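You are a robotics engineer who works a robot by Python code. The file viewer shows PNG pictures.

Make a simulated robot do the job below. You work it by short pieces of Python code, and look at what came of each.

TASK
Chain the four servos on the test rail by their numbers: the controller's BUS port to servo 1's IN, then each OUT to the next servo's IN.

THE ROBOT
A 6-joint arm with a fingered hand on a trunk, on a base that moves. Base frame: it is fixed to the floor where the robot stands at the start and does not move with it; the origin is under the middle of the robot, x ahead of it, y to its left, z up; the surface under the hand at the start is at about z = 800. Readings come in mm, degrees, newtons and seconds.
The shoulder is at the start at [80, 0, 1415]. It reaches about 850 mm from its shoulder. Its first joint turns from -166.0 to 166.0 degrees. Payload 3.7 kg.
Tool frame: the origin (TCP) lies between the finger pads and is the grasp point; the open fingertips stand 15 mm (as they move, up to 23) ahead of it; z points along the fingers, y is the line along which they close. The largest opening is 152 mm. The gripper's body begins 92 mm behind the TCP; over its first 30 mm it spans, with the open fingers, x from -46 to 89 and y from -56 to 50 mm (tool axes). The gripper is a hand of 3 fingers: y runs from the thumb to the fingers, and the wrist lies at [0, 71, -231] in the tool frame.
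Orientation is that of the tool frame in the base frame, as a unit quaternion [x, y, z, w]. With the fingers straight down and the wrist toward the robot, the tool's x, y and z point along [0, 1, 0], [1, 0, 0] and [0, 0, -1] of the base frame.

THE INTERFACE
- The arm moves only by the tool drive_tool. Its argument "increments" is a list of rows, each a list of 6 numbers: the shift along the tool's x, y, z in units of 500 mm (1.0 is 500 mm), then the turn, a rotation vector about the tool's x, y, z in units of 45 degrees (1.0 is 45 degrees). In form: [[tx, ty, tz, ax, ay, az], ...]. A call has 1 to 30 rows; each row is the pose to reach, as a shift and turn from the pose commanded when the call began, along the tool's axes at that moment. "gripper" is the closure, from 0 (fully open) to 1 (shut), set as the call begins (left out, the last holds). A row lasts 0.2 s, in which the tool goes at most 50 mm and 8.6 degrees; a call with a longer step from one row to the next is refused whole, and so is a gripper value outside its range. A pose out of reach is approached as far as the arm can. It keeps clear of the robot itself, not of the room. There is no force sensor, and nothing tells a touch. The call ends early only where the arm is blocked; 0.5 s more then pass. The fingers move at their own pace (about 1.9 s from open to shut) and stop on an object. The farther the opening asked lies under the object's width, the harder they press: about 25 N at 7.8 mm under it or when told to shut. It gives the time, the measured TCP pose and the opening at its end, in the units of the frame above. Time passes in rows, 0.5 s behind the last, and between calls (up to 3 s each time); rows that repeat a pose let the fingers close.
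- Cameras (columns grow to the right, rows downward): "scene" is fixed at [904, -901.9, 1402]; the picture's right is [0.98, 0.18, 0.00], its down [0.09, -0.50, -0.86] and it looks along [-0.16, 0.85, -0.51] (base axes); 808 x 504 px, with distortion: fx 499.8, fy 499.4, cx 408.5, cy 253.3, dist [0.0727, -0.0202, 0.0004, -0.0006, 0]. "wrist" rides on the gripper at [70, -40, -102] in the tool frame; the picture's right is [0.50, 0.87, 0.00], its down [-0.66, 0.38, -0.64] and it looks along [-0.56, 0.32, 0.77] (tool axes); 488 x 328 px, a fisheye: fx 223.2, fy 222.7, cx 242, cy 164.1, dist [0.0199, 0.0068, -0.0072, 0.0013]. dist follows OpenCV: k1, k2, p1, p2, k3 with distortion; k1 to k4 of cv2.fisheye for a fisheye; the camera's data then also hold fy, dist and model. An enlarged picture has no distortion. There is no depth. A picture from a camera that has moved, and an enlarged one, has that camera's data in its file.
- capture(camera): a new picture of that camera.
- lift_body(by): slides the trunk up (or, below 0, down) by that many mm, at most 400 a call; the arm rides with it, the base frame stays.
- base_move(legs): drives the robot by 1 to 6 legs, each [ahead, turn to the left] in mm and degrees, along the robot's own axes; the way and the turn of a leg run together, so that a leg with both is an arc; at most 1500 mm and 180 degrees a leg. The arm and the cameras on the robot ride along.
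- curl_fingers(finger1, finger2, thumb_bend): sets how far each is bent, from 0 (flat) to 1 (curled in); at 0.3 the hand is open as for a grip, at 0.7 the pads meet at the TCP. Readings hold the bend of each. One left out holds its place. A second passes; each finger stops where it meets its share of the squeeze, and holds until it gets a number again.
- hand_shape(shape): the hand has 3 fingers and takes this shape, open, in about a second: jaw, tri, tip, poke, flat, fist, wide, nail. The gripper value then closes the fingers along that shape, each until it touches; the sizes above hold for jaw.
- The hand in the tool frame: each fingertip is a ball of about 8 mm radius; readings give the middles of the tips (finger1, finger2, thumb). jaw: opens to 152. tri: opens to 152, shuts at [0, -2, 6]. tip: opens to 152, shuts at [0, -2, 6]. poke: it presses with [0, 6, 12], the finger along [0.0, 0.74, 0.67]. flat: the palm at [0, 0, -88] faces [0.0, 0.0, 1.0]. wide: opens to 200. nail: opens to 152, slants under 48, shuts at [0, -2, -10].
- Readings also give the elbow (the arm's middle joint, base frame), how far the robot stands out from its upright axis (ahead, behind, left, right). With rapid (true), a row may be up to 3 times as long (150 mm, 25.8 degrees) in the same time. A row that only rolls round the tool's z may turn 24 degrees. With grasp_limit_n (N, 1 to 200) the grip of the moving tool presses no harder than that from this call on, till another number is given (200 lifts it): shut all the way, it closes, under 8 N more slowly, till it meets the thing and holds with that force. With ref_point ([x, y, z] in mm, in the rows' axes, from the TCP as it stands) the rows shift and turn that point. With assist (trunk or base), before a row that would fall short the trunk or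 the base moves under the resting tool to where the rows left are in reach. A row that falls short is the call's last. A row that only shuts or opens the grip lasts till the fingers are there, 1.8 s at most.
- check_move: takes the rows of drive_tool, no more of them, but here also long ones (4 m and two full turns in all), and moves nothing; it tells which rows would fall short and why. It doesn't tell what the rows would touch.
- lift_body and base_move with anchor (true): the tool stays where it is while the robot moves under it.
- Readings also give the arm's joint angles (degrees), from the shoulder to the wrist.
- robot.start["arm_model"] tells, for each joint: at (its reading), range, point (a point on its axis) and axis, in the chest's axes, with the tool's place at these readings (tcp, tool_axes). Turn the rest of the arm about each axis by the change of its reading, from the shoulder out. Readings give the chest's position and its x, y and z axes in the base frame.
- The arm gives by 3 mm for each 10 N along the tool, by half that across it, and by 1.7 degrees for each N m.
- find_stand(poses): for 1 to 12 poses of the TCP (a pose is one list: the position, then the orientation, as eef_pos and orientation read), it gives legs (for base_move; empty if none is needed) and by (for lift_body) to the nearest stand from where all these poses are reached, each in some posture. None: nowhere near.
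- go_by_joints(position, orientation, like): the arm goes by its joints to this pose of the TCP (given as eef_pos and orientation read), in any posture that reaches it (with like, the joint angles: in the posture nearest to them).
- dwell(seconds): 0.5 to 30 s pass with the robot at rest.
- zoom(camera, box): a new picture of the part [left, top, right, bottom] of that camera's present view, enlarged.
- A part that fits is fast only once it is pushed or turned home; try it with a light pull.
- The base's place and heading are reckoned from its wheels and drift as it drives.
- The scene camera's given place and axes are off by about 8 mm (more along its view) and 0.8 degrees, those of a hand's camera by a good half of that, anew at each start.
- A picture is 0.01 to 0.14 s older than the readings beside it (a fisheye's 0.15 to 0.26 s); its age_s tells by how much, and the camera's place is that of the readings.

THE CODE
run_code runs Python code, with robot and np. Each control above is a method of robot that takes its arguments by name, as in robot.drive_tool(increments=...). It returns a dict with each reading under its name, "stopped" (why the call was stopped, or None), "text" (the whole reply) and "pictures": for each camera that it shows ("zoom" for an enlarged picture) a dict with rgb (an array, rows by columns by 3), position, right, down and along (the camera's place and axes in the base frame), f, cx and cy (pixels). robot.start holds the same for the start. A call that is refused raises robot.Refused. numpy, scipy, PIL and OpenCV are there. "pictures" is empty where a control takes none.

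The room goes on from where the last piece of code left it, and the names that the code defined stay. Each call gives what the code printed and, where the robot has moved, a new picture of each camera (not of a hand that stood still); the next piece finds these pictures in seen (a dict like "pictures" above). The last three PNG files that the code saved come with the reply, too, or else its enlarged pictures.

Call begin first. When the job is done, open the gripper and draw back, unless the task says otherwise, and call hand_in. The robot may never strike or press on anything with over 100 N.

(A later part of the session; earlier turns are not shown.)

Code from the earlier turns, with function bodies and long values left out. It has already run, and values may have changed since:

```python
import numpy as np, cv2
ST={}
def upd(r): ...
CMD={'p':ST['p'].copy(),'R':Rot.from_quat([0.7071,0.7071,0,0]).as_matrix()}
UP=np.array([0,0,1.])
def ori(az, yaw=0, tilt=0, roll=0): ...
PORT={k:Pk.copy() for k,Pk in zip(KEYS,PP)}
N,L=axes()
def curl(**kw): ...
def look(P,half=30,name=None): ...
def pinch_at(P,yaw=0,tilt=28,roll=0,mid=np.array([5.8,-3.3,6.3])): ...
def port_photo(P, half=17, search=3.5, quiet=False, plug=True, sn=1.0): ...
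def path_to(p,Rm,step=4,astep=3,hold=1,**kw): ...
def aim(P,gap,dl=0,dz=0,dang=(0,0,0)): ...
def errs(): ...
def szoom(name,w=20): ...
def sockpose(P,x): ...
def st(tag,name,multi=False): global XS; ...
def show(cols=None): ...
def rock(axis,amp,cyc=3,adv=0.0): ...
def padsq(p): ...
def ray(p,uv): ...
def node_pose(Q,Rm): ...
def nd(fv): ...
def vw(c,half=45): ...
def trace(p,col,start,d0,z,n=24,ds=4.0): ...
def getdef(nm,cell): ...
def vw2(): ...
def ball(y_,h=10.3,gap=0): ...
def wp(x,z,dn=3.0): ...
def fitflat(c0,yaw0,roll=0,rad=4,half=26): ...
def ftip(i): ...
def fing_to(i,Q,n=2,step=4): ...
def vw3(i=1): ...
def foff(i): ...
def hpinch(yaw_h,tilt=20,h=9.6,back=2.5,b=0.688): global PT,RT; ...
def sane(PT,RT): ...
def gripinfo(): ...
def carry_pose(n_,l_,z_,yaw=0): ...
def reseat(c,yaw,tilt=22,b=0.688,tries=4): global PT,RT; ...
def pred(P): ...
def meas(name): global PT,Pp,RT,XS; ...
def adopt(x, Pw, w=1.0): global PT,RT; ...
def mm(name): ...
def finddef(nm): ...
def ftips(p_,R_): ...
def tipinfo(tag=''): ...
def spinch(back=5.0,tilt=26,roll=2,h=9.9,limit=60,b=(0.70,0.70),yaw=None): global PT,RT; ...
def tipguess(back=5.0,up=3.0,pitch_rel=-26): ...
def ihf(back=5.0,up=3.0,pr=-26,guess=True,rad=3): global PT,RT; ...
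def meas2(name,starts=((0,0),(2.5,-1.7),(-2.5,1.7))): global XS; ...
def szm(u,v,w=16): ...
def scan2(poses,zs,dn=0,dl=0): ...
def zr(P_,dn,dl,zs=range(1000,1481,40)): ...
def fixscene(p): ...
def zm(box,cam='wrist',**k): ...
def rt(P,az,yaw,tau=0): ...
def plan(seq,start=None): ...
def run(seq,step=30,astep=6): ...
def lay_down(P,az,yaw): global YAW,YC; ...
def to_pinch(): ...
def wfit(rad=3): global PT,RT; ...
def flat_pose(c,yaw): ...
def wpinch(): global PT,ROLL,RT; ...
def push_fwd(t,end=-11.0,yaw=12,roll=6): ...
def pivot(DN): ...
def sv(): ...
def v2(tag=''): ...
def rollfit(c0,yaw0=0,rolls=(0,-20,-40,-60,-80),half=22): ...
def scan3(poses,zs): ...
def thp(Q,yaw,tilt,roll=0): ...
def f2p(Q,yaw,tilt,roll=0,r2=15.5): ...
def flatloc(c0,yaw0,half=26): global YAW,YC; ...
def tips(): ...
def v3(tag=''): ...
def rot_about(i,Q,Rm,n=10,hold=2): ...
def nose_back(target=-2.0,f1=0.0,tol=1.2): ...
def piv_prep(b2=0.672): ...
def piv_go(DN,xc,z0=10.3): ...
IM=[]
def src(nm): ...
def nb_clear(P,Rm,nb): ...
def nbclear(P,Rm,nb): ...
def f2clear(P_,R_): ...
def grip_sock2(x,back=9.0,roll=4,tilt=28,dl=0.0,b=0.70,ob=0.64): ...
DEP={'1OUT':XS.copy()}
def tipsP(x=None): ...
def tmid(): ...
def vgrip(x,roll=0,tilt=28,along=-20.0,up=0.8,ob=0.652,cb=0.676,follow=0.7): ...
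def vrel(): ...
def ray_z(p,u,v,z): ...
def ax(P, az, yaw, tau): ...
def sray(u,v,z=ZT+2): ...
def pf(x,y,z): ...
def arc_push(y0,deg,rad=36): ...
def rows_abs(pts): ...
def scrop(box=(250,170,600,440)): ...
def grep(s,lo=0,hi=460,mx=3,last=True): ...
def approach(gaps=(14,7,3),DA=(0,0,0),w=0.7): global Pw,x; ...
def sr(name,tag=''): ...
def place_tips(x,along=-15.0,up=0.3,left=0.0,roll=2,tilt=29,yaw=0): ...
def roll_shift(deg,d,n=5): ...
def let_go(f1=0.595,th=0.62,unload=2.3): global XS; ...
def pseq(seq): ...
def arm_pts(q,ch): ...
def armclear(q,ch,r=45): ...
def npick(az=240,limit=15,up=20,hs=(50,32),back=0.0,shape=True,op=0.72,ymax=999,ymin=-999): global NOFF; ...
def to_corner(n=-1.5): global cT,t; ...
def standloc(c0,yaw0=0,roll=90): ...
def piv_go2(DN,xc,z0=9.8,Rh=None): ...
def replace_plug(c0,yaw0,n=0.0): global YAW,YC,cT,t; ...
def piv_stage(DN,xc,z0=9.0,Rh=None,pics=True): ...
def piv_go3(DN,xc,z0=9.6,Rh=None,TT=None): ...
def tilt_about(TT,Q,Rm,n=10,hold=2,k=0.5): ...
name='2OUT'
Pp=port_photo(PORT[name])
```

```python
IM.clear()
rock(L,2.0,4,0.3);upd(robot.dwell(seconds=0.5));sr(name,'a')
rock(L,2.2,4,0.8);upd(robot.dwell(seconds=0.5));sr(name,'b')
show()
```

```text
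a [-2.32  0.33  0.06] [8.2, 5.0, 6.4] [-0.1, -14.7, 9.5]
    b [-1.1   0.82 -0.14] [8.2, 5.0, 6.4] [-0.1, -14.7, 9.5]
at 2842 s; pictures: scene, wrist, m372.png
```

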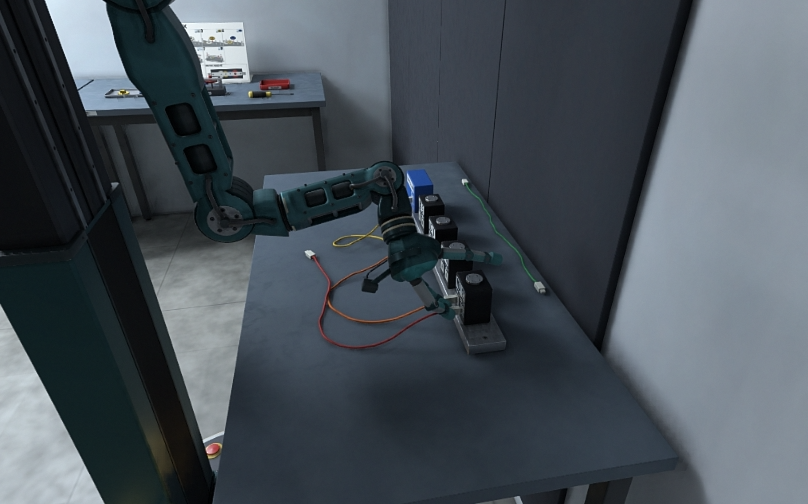

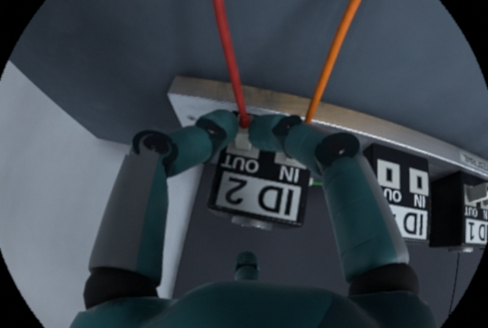

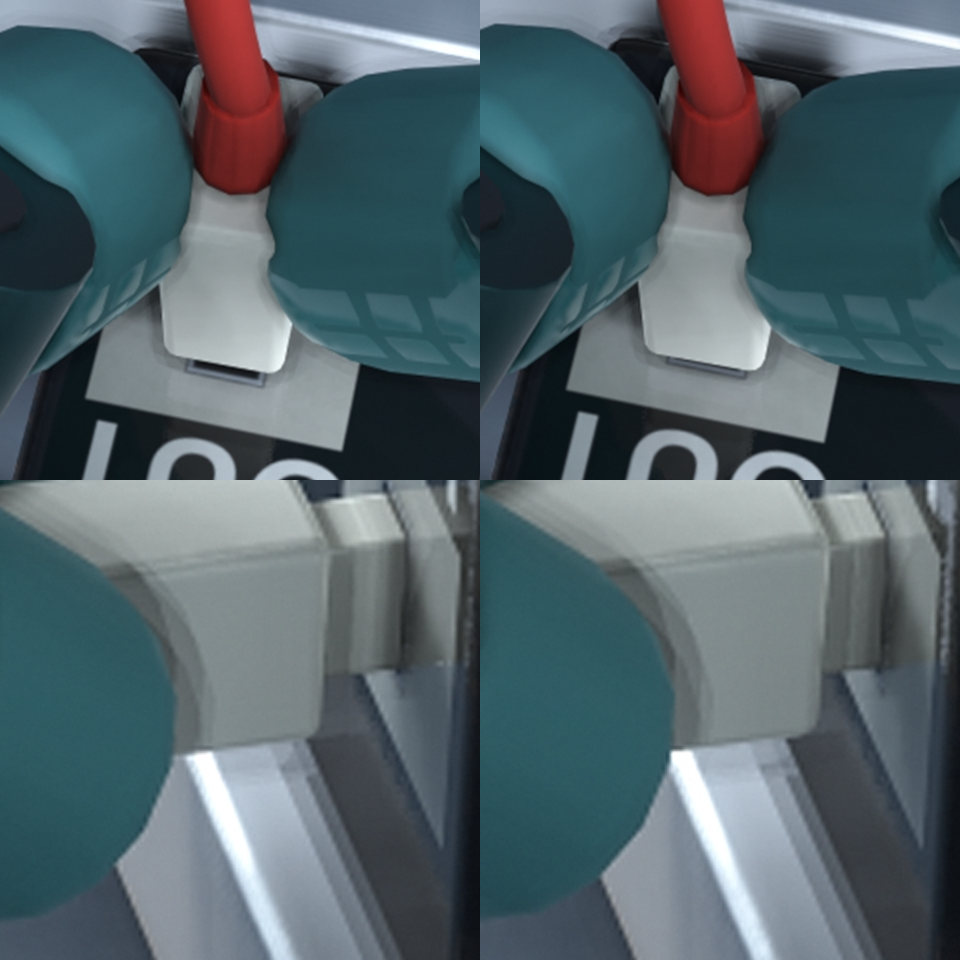

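```python
IM.clear()
for k in range(3):
    rock(L,2.2,4,1.5);upd(robot.dwell(seconds=0.5));sr(name,str(k))
show()
```

```text
0 [-2.1   1.27 -0.04] [8.2, 5.0, 6.4] [-0.1, -14.7, 9.5]
    1 [-2.82  1.07  0.66] [8.2, 5.0, 6.4] [-0.1, -14.7, 9.5]
    2 [-1.98  2.09 -0.04] [8.2, 4.3, 5.7] [-0.1, -14.7, 9.5]
at 2860 s; pictures: scene, wrist, m373.png
```

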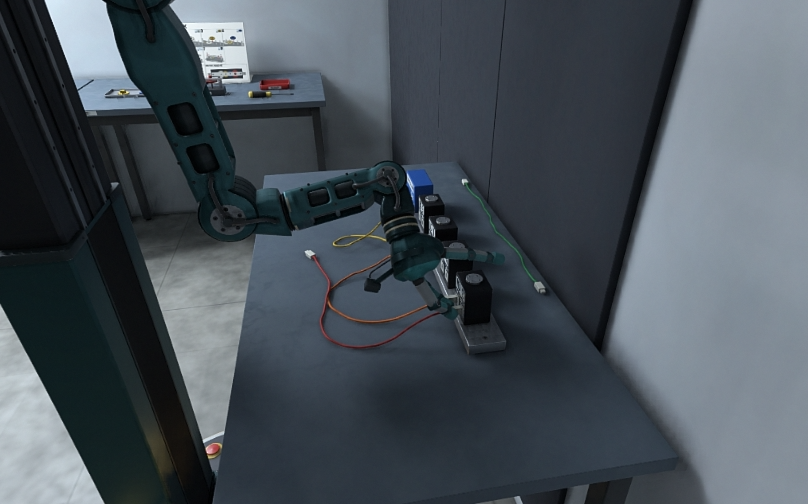

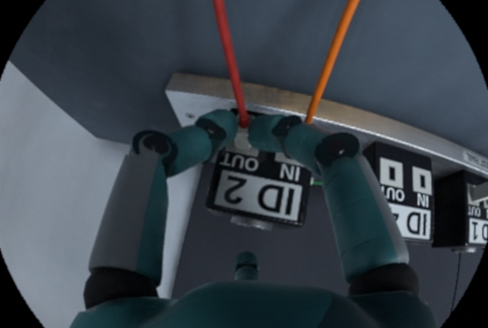

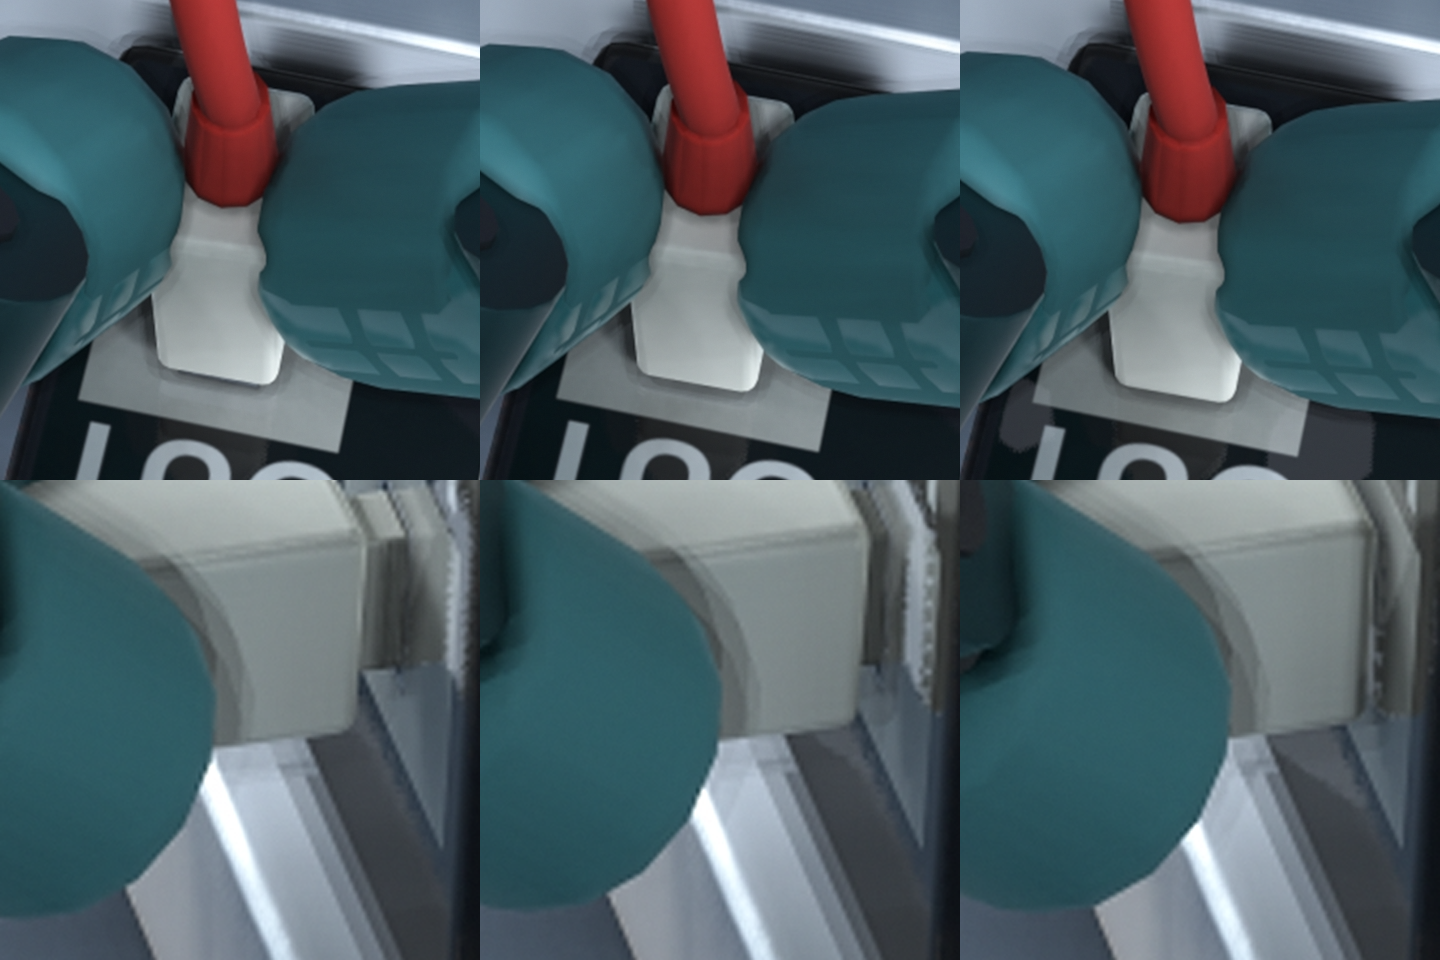

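```python
IM.clear()
path_to(CMD['p']+L*1.0,CMD['R'],hold=1)
for k in range(2):
    rock(L,2.0,4,1.0);upd(robot.dwell(seconds=0.5));sr(name,str(k))
show()
```

```text
0 [-2.57  0.5  -0.44] [6.6, 4.4, 5.8] [-0.3, -16.1, 8.7]
    1 [-3.41  0.64 -0.54] [6.6, 4.4, 5.8] [-0.3, -16.1, 8.7]
at 2873 s; pictures: scene, wrist, m374.png
```

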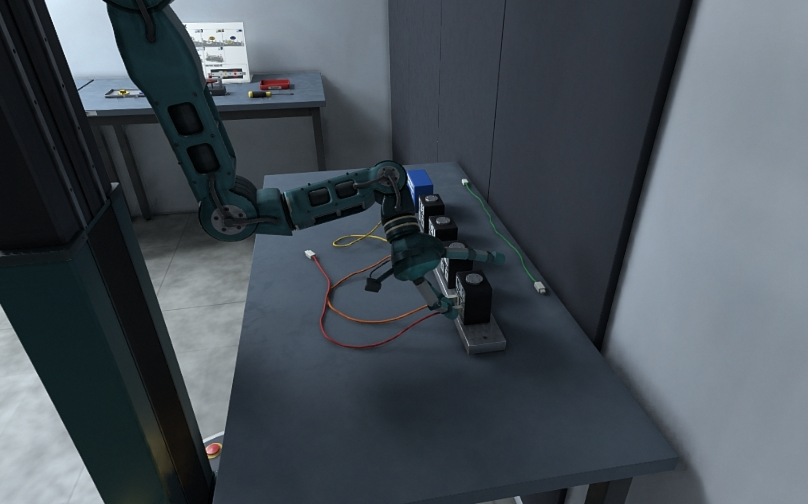

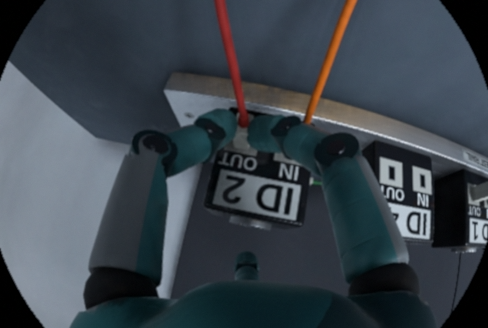

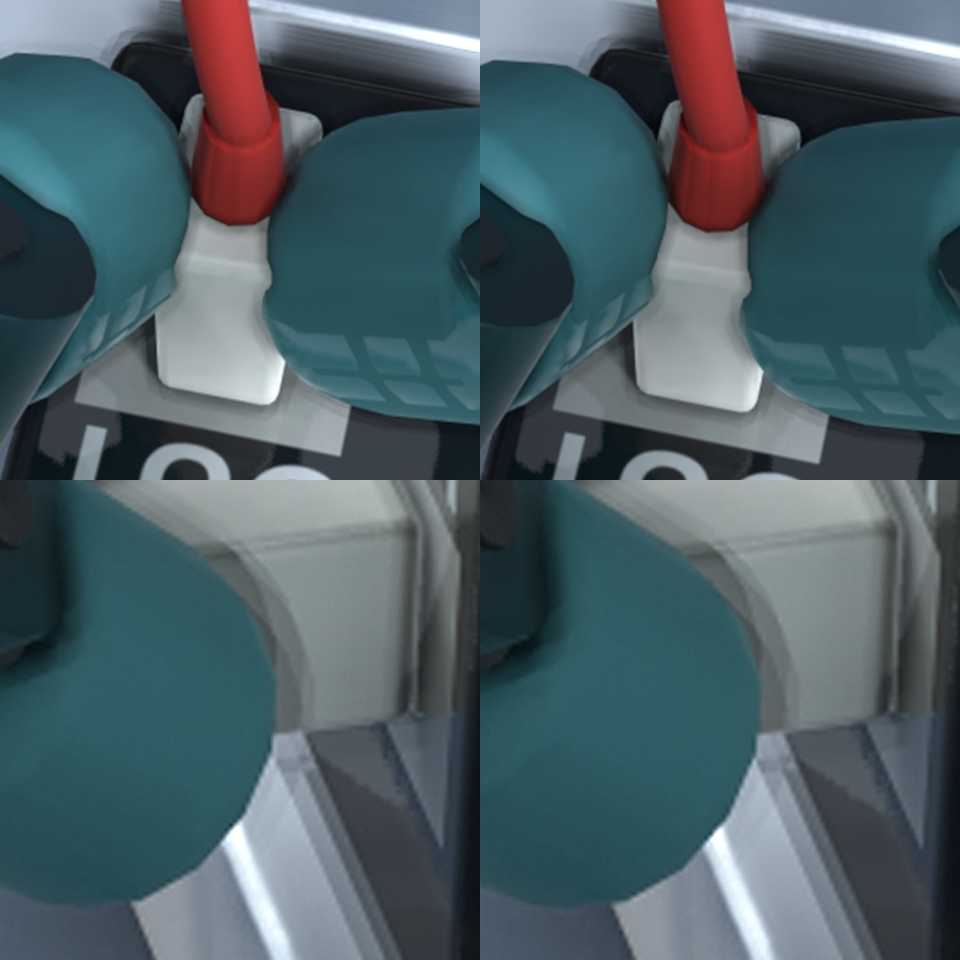

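```python
IM.clear()
let_go(f1=0.63,th=0.62,unload=2.8)
Pp_save=Pp.copy()
name='2IN';Pp=PORT[name]+(Pp_save-PORT['2OUT']);XS=np.array([8,0,0,0,0,-2.]);st('2IN',name,True);sr(name)
show();print(DEP)
```

```text
tips [[23.4, 13.0, 5.6], [-100.5, 57.9, -13.2], [0.4, -28.9, 8.8]] [0.61, 0.0, 0.62]
2OUT depth 8.1  l 0.0 z 0.4  yaw 0.1 pitch -0.1 roll -0.5 score 193 [159, 92] port [ 1.4 -1.6 -0.7]
    free [0.71 1.19 0.66] [17.7, 9.8, 6.4] [0.0, -23.8, 6.5]
     [0.71 1.19 0.66] [17.7, 9.8, 6.4] [0.0, -23.8, 6.5]
2IN depth 6.1  l -0.1 z 0.5  yaw -5.9 pitch 5.5 roll 5.7 score 112 [53, 83] port [ 2.2 -1.3 -1.3]
    2IN [0.71 1.19 0.66] [17.7, 9.8, 6.4] [0.0, -23.8, 6.5]
     [0.71 1.19 0.66] [17.7, 9.8, 6.4] [0.0, -23.8, 6.5]
{'1OUT': array([ 8.01,  0.03,  0.17,  0.67,  0.06, -3.43]), '1IN': array([ 7.62, -0.05,  0.16, -0.23,  1.62, -4.15]), '2IN': array([ 8.04, -0.07,  0.31,  0.57, -0.22, -1.26]), '2OUT': array([ 8.12,  0.02,  0.39,  0.13, -0.14, -0.51])}
at 2879 s; pictures: scene, wrist, m375.png
```

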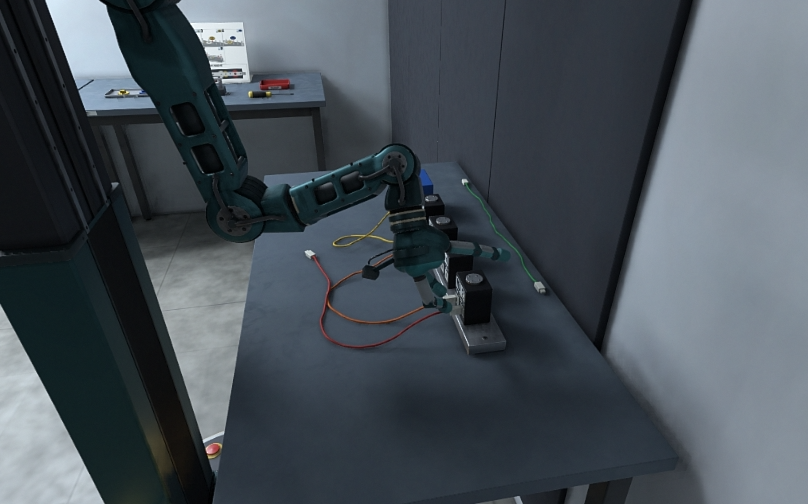

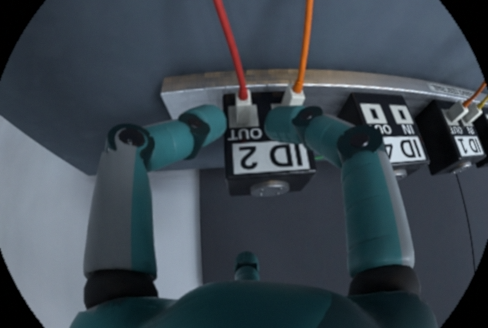

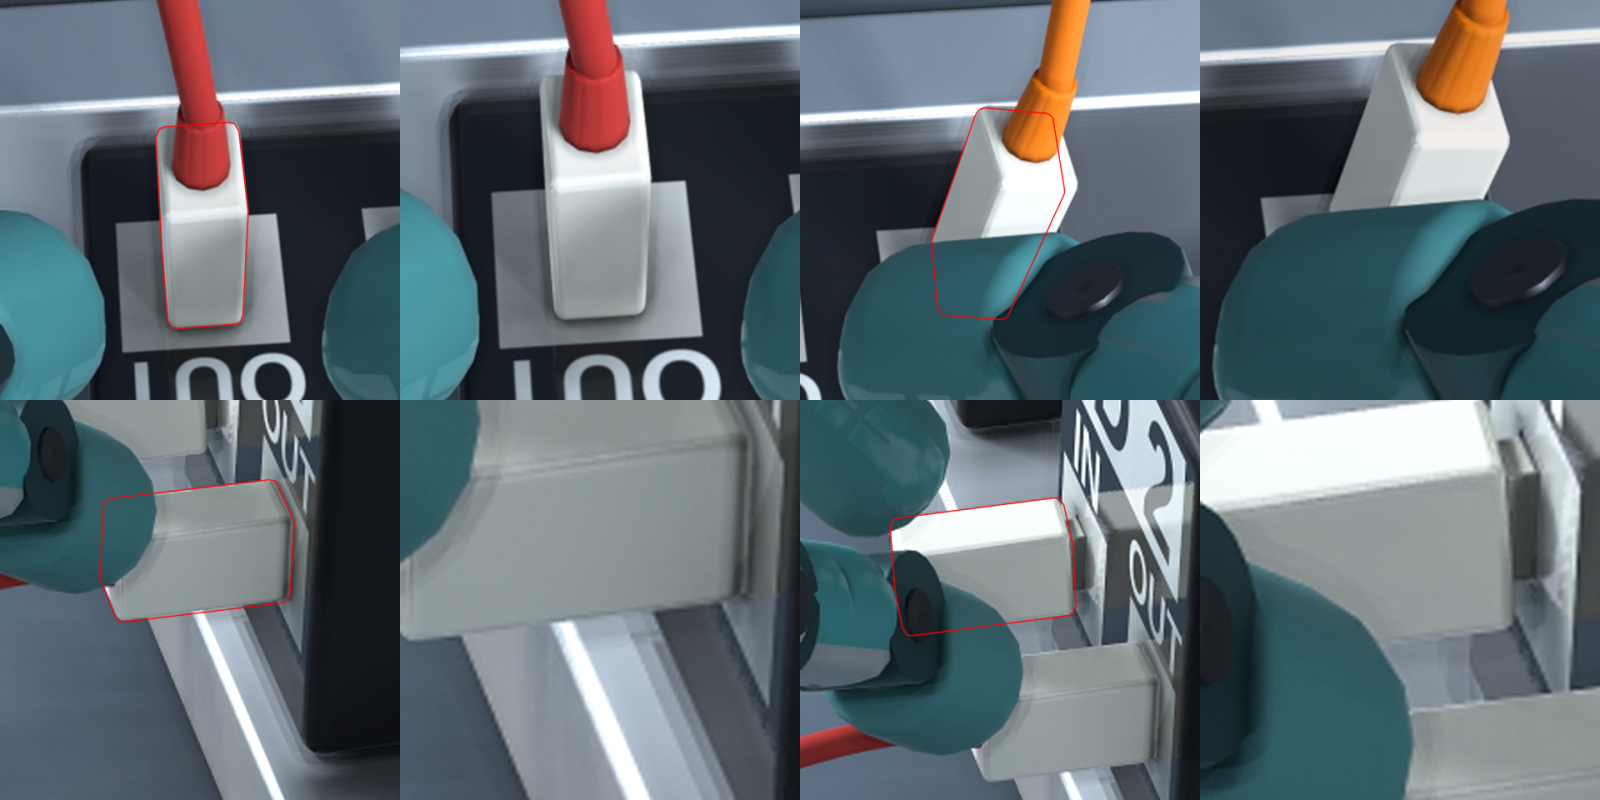

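```python
IM.clear()
name='2IN'
path_to(*pinch_at(Pp-N*32+UP*34,0,28,4),step=5,astep=4,hold=2);upd(robot.dwell(seconds=0.6))
Pp=port_photo(Pp,plug=False,search=2) if False else Pp
XS=np.array([5.5,0,0.3,-7,5,3.]);st('2IN',name,True);sr(name)
show()
print(src('fit2'))
```

```text
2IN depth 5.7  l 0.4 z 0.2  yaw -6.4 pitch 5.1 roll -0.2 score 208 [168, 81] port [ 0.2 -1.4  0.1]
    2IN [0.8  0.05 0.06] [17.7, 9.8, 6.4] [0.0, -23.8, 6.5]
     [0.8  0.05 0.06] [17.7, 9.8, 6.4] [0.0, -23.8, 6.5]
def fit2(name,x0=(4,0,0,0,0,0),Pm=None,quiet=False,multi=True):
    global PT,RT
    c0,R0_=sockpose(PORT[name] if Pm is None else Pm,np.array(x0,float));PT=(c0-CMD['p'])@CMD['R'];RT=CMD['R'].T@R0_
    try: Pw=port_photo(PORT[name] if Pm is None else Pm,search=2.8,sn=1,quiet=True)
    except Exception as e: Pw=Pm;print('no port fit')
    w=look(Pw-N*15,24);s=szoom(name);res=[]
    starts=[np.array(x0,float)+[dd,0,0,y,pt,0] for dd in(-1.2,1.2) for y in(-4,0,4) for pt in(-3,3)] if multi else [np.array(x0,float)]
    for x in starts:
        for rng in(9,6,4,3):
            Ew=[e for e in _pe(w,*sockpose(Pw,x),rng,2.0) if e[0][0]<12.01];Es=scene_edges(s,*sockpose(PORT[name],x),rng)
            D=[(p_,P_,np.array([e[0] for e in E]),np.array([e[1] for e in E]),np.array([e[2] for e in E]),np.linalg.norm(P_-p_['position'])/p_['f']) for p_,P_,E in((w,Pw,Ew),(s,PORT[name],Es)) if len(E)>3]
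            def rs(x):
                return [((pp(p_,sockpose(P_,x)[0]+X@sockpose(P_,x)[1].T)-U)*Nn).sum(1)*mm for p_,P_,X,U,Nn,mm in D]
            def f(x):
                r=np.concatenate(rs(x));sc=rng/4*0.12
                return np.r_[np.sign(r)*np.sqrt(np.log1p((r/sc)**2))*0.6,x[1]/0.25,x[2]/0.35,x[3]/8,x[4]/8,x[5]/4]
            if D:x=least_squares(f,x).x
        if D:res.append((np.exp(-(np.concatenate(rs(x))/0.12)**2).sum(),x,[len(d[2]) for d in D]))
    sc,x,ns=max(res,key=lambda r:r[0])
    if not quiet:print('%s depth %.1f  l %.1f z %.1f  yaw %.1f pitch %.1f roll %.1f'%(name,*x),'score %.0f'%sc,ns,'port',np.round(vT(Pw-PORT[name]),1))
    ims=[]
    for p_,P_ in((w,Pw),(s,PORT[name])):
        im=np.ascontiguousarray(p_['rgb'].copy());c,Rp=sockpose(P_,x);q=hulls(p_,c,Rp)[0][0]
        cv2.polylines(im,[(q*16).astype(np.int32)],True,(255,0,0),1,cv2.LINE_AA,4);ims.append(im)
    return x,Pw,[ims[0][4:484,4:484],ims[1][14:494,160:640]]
at 2882 s; pictures: scene, wrist, m376.png
```

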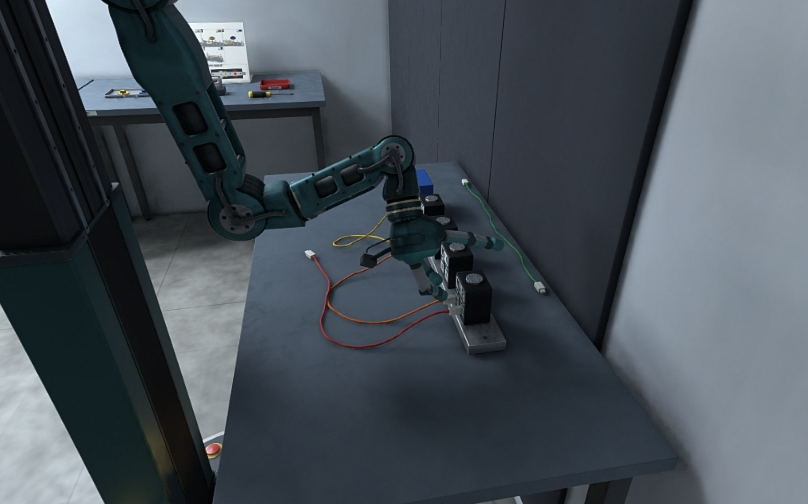

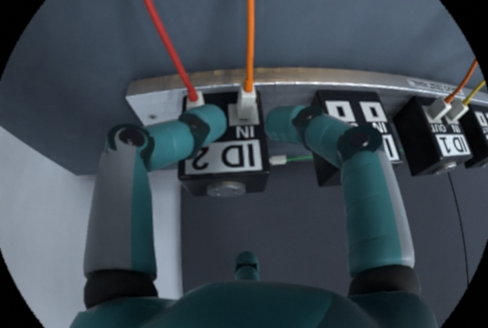

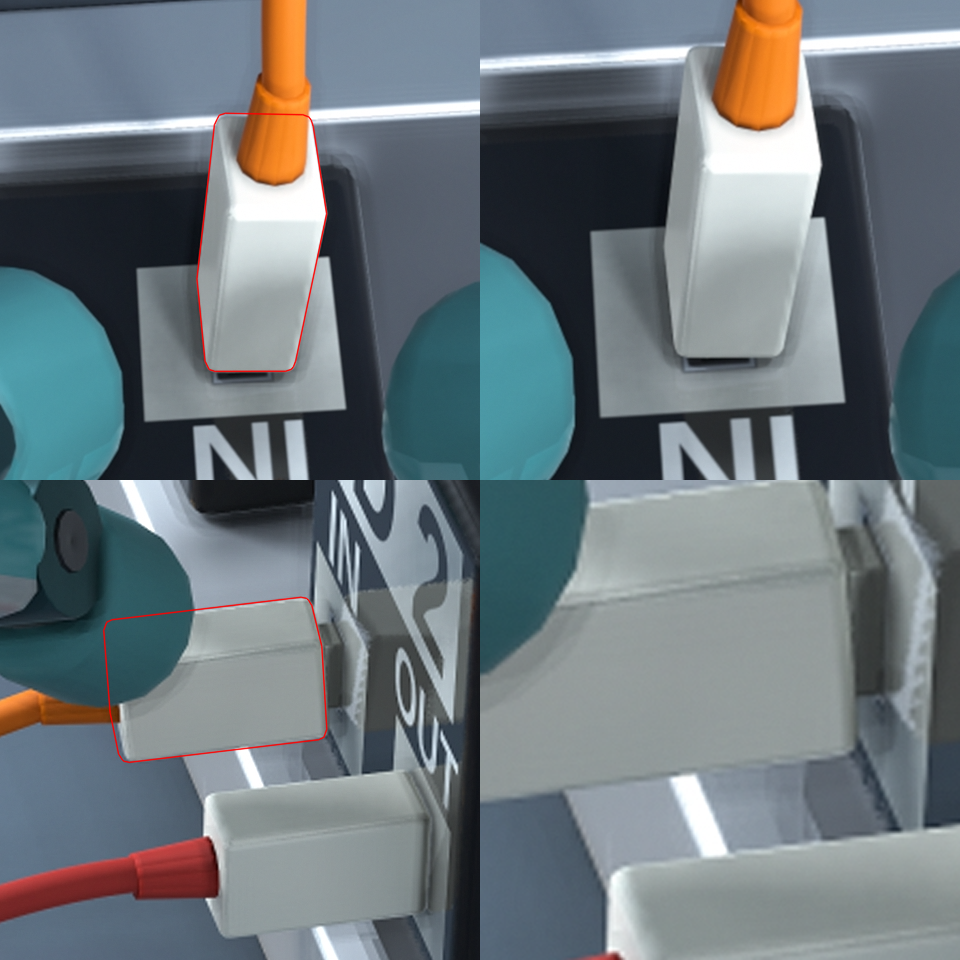

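```python
curl(finger1=0.645,thumb_bend=0.645)
tp=np.array(ST['r']['fingertips']);m=(tp[0]+tp[2])/2
X8=np.array([8,0,0,0,0,0.])
for xs_,nm in((XS,'now'),(X8,'seated')):
  c,Rp=sockpose(Pp,xs_)
  for along in(-10,-15):
    print(nm,along)
    for roll in(0,-10,-18):
      for tilt in(28,38):
        for yaw in(0,-8):
            Rm=ori(150,yaw,tilt,roll);G=c+Rp[:,0]*along;print('r%d t%d y%d: %.1f'%(roll,tilt,yaw,nbclear(G-Rm@m,Rm,'2OUT')),end=' | ')
      print()
```

```text
tips [[17.4, 10.2, 6.0], [-100.5, 57.9, -13.2], [0.6, -19.7, 5.7]] [0.64, 0.0, 0.64]
now -10
r0 t28 y0: -0.5 | r0 t28 y-8: 2.6 | r0 t38 y0: 0.0 | r0 t38 y-8: 3.1 | 
r-10 t28 y0: 0.6 | r-10 t28 y-8: 3.4 | r-10 t38 y0: 0.8 | r-10 t38 y-8: 3.7 | 
r-18 t28 y0: 2.3 | r-18 t28 y-8: 4.5 | r-18 t38 y0: 2.0 | r-18 t38 y-8: 4.5 | 
now -15
r0 t28 y0: 3.4 | r0 t28 y-8: 6.2 | r0 t38 y0: 3.9 | r0 t38 y-8: 6.4 | 
r-10 t28 y0: 4.2 | r-10 t28 y-8: 6.7 | r-10 t38 y0: 4.5 | r-10 t38 y-8: 6.8 | 
r-18 t28 y0: 5.3 | r-18 t28 y-8: 7.4 | r-18 t38 y0: 5.3 | r-18 t38 y-8: 7.4 | 
seated -10
r0 t28 y0: -4.1 | r0 t28 y-8: -1.0 | r0 t38 y0: -3.6 | r0 t38 y-8: -0.6 | 
r-10 t28 y0: -2.8 | r-10 t28 y-8: -0.1 | r-10 t38 y0: -2.8 | r-10 t38 y-8: -0.0 | 
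r-18 t28 y0: -0.3 | r-18 t28 y-8: 1.2 | r-18 t38 y0: -1.0 | r-18 t38 y-8: 1.0 | 
seated -15
r0 t28 y0: -0.5 | r0 t28 y-8: 2.1 | r0 t38 y0: -0.2 | r0 t38 y-8: 2.3 | 
r-10 t28 y0: 0.2 | r-10 t28 y-8: 2.5 | r-10 t38 y0: 0.4 | r-10 t38 y-8: 2.6 | 
r-18 t28 y0: 1.5 | r-18 t28 y-8: 3.3 | r-18 t38 y0: 1.4 | r-18 t38 y-8: 3.3 |
at 2883 s; pictures: scene, wrist
```

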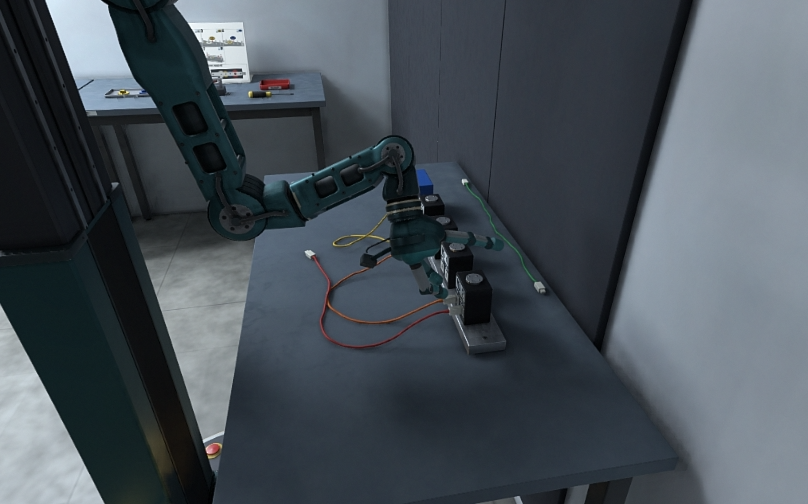

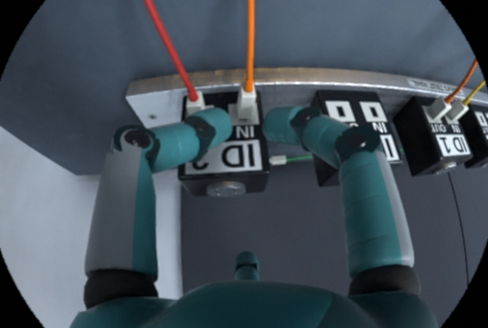

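```python
IM.clear()
curl(finger1=0.655,thumb_bend=0.655)
tp=np.array(ST['r']['fingertips']);m=(tp[0]+tp[2])/2
c,Rp=sockpose(Pp,XS);G=c+Rp[:,0]*(-15.5)+UP*0.3;Rm=ori(150,-7,30,-14)
path_to(G+UP*26-N*6-Rm@m,Rm,step=5,astep=4,hold=1)
path_to(G+UP*10-N*5-Rm@m,Rm,step=4,hold=2);upd(robot.dwell(seconds=0.5));print(tipsP(XS),errs());sr(name,'above')
e=ST['p']-CMD['p']
path_to(G-N*3-Rm@m-e*0.5,Rm,step=3,hold=1);path_to(G-Rm@m-e*0.5,Rm,step=3,hold=2);upd(robot.dwell(seconds=0.5));print(tipsP(XS),errs(),nbclear(ST['p'],ST['R'],'2OUT'));sr(name,'placed')
show()
```

```text
tips [[16.5, 8.8, 6.0], [-100.5, 57.9, -13.2], [-0.1, -18.3, 6.4]] [0.65, 0.0, 0.65]
[[-20.3, 7.0, 15.9], [-19.1, 14.7, -14.9]] (array([-0.03,  1.1 ,  0.09]), array([-0.21,  0.14, -0.08]))
    above [-0.03  1.1   0.09] [16.5, 8.8, 6.0] [-0.1, -18.3, 6.4]
[[-16.6, -5.1, 15.3], [-15.3, 2.6, -15.5]] (array([-0.32,  0.55, -1.57]), array([-0.21,  0.14, -0.08])) 7.593099555736417
    placed [-0.32  0.55 -1.57] [16.5, 8.8, 6.0] [-0.1, -18.3, 6.4]
at 2889 s; pictures: scene, wrist, m377.png
```

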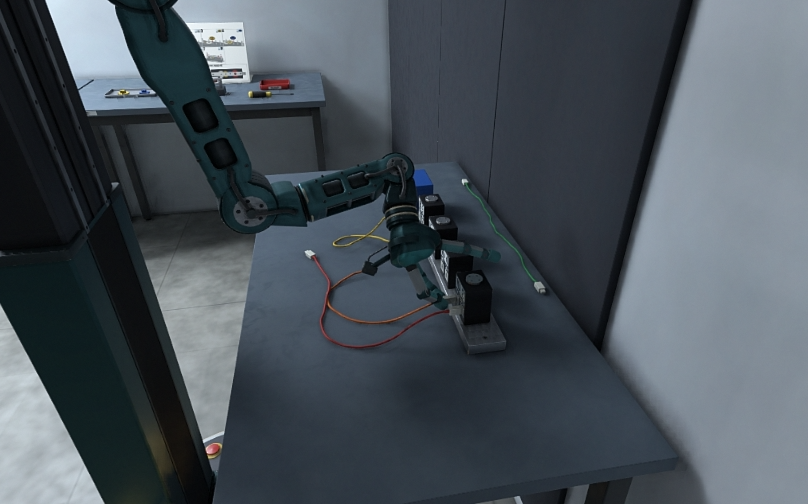

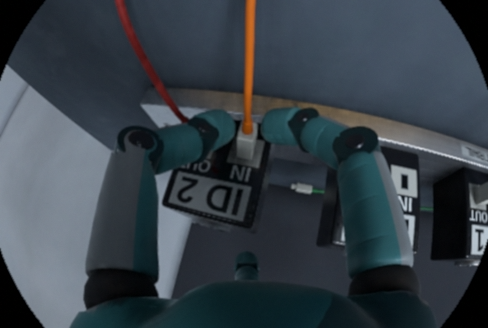

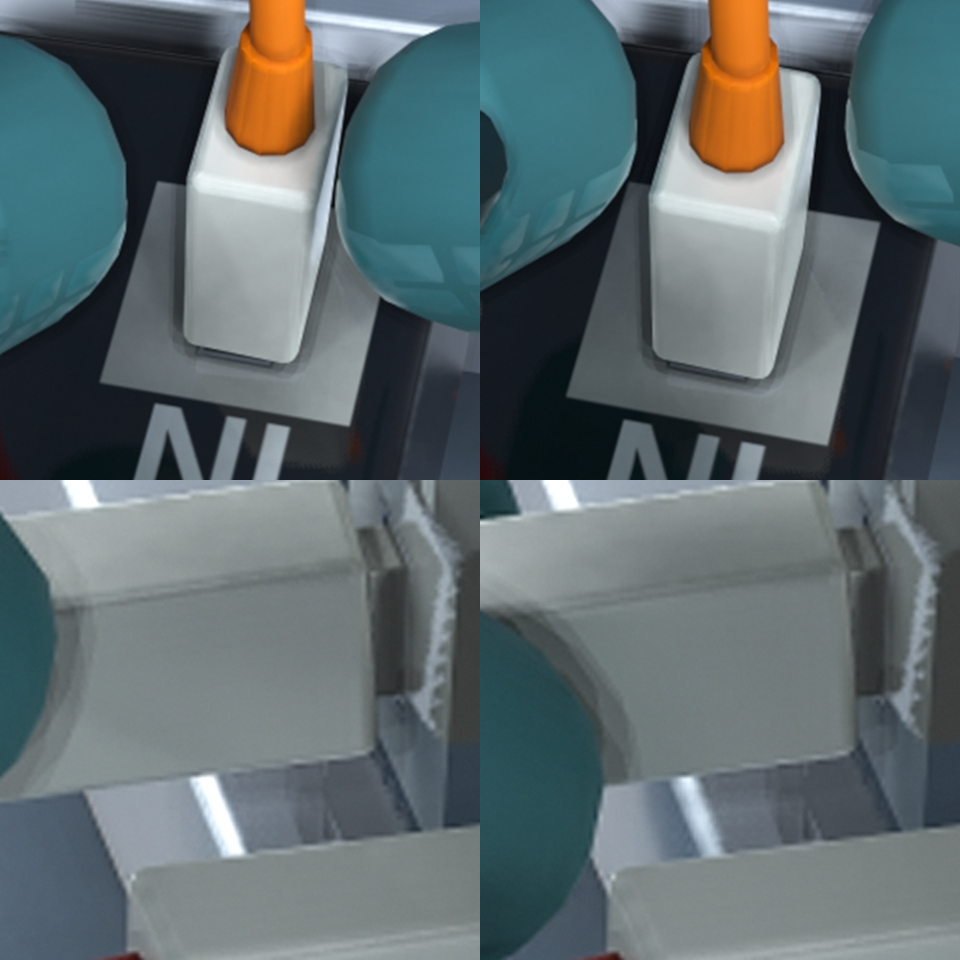

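```python
IM.clear()
path_to(CMD['p']+UP*1.4+N*1.2-L*0.6,CMD['R'],step=2,hold=2)
curl(finger1=0.695,thumb_bend=0.70);upd(robot.dwell(seconds=0.5));print(tipsP(XS));tipinfo();sr(name,'squeezed')
print(nbclear(ST['p'],ST['R'],'2OUT'))
s=szoom('2OUT');IM.append([look(Pp-N*24-L*17,30)['rgb'][4:484,4:484],s['rgb'][14:494,20:500]])
show()
```

```text
tips [[12.4, 6.7, 7.8], [-100.5, 57.9, -13.2], [-0.7, -10.4, 7.6]] [0.66, 0.0, 0.7]
[[-13.8, -1.6, 9.9], [-10.9, 5.5, -9.1]]
 [12.4  6.7  7.8] [-0.7 -9.   6.9] [0.66, 0.0, 0.7] d 20.5 roll -21.1 yaw 0.5 z [np.float64(41.0), np.float64(48.4)] [-2.32 -0.36  0.13]
    squeezed [-2.32 -0.36  0.13] [12.4, 6.7, 7.8] [-0.7, -9.0, 6.9]
8.834838485065628
at 2892 s; pictures: scene, wrist, m378.png
```

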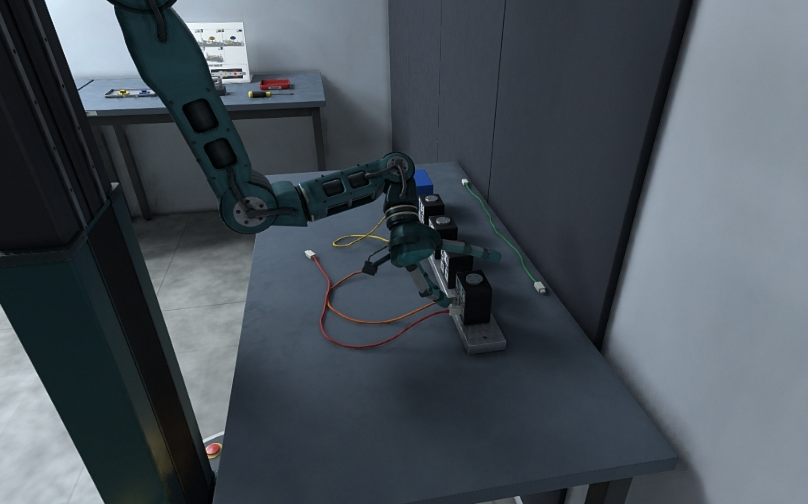

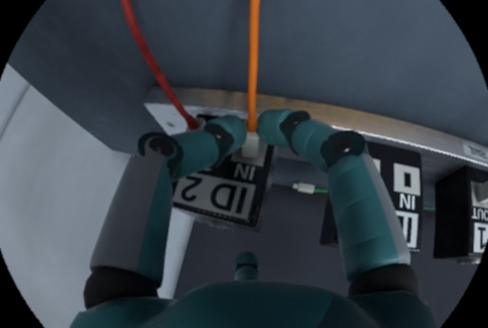

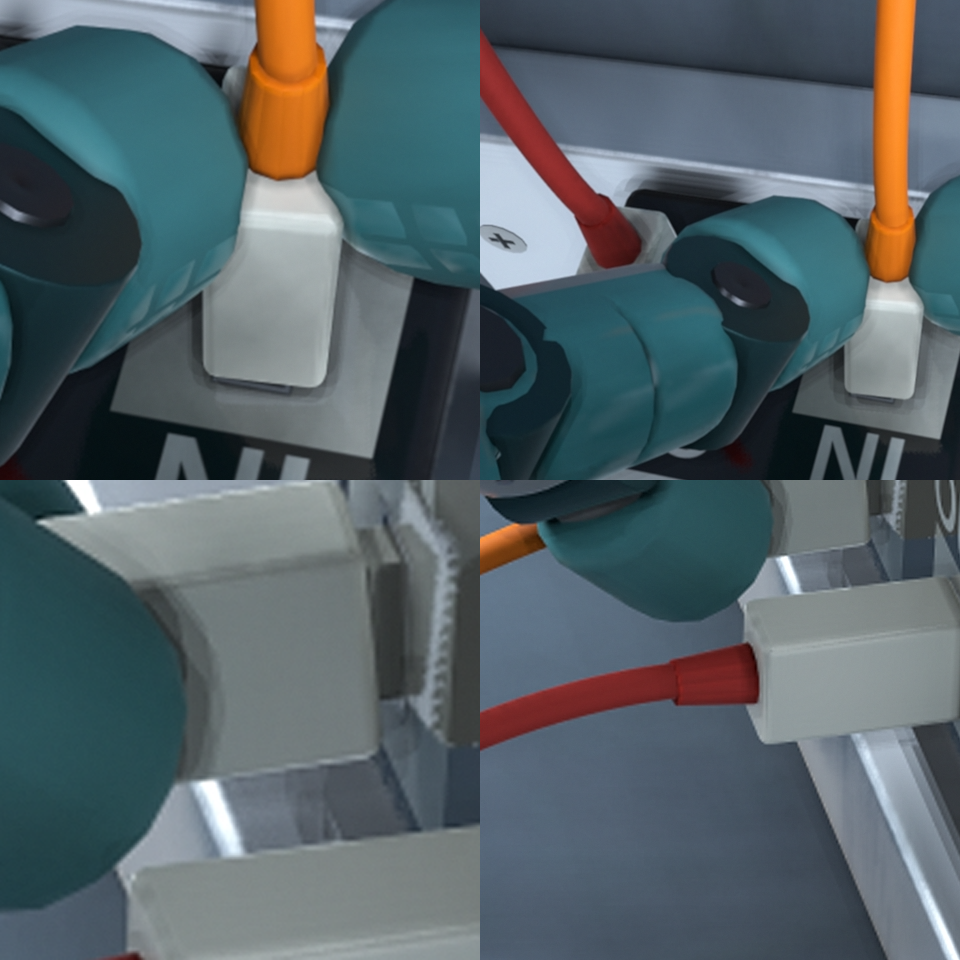

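```python
IM.clear()
path_to(CMD['p']-L*3.2+UP*1.8+N*1.0,CMD['R'],step=1.2,hold=2);upd(robot.dwell(seconds=0.5));sr(name,'a');print(tipsP(X8),nbclear(ST['p'],ST['R'],'2OUT'))
rock(L,1.6,3,1.0);upd(robot.dwell(seconds=0.5));sr(name,'b');print(tipsP(X8),nbclear(ST['p'],ST['R'],'2OUT'))
show()
```

```text
a [-2.36  0.1  -0.77] [13.4, 8.0, 7.9] [0.3, -8.0, 5.8]
[[-13.7, -3.6, 12.1], [-14.2, 4.8, -7.0]] 8.363278044709368
    b [-2.15 -0.38 -0.57] [13.4, 8.0, 7.9] [0.3, -8.0, 5.8]
[[-12.4, -3.4, 11.6], [-13.0, 4.9, -7.4]] 7.456747462642657
at 2898 s; pictures: scene, wrist, m379.png
```

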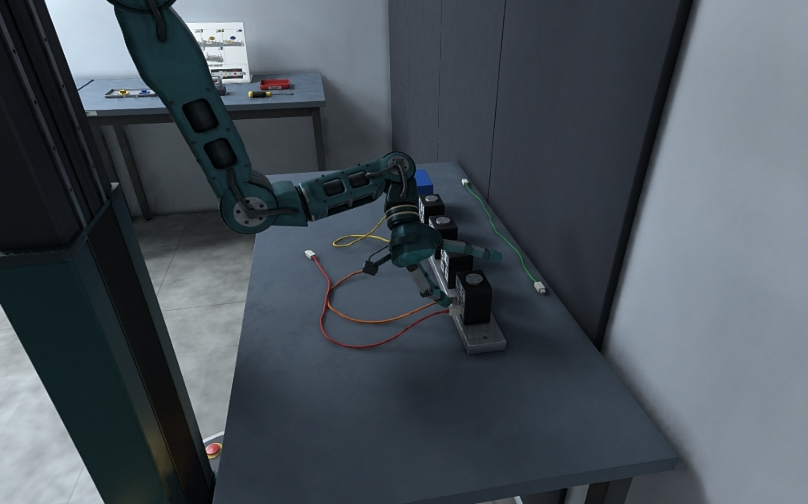

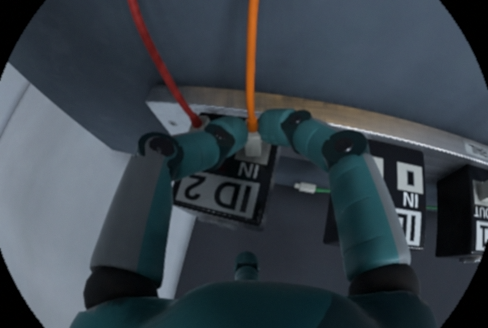

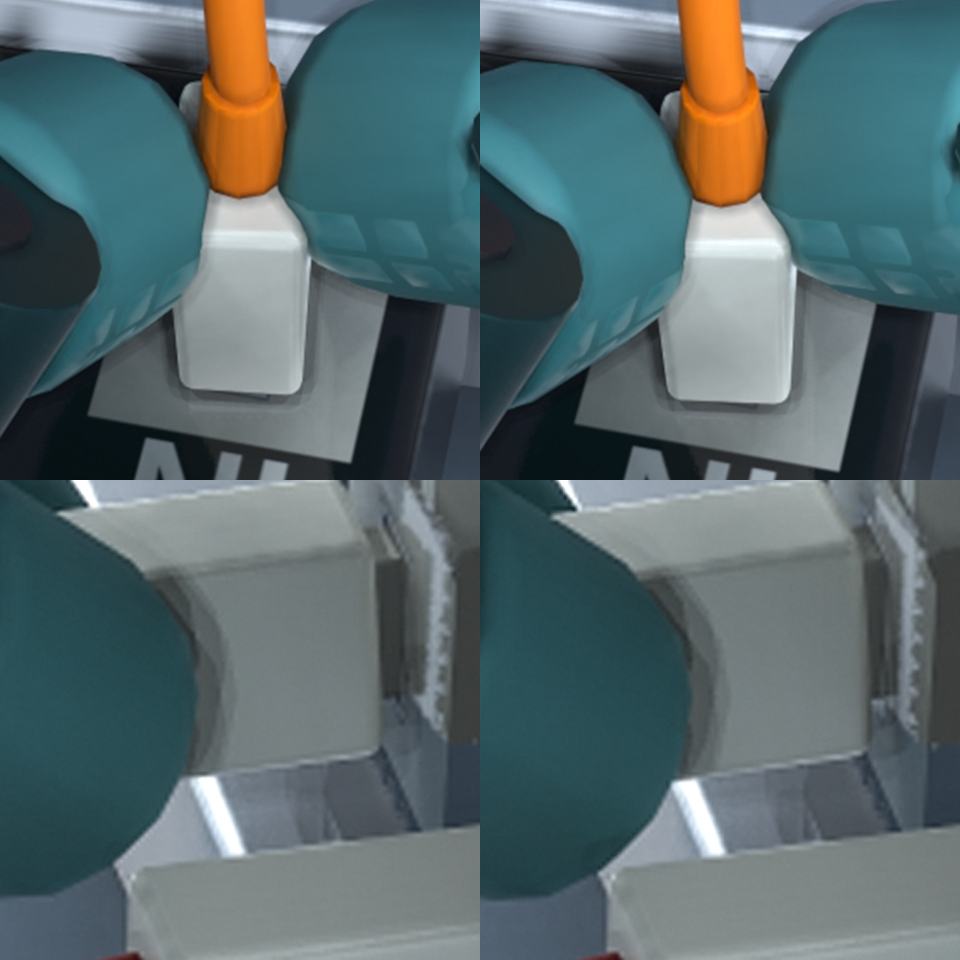

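```python
IM.clear()
path_to(CMD['p']-L*1.6+UP*1.6,CMD['R'],step=1.2,hold=1)
rock(L,1.8,4,1.0);upd(robot.dwell(seconds=0.5));sr(name,'a');print(tipsP(X8),nbclear(ST['p'],ST['R'],'2OUT'))
rock(L,1.8,4,1.0);upd(robot.dwell(seconds=0.5));sr(name,'b');print(tipsP(X8),nbclear(ST['p'],ST['R'],'2OUT'))
s=szoom('2OUT');IM.append([look(Pp-N*24-L*17,30)['rgb'][4:484,4:484],s['rgb'][14:494,100:580]])
show()
```

```text
a [-2.3   0.67 -0.07] [14.2, 7.6, 7.8] [0.7, -8.4, 5.2]
[[-12.4, -1.6, 11.1], [-12.9, 7.3, -8.0]] 7.814388782449743
    b [-2.47 -0.52 -1.47] [14.2, 7.6, 7.8] [-0.7, -6.8, 5.9]
[[-11.7, -3.0, 9.9], [-9.9, 6.1, -8.6]] 4.752081801257763
at 2911 s; pictures: scene, wrist, m380.png
```

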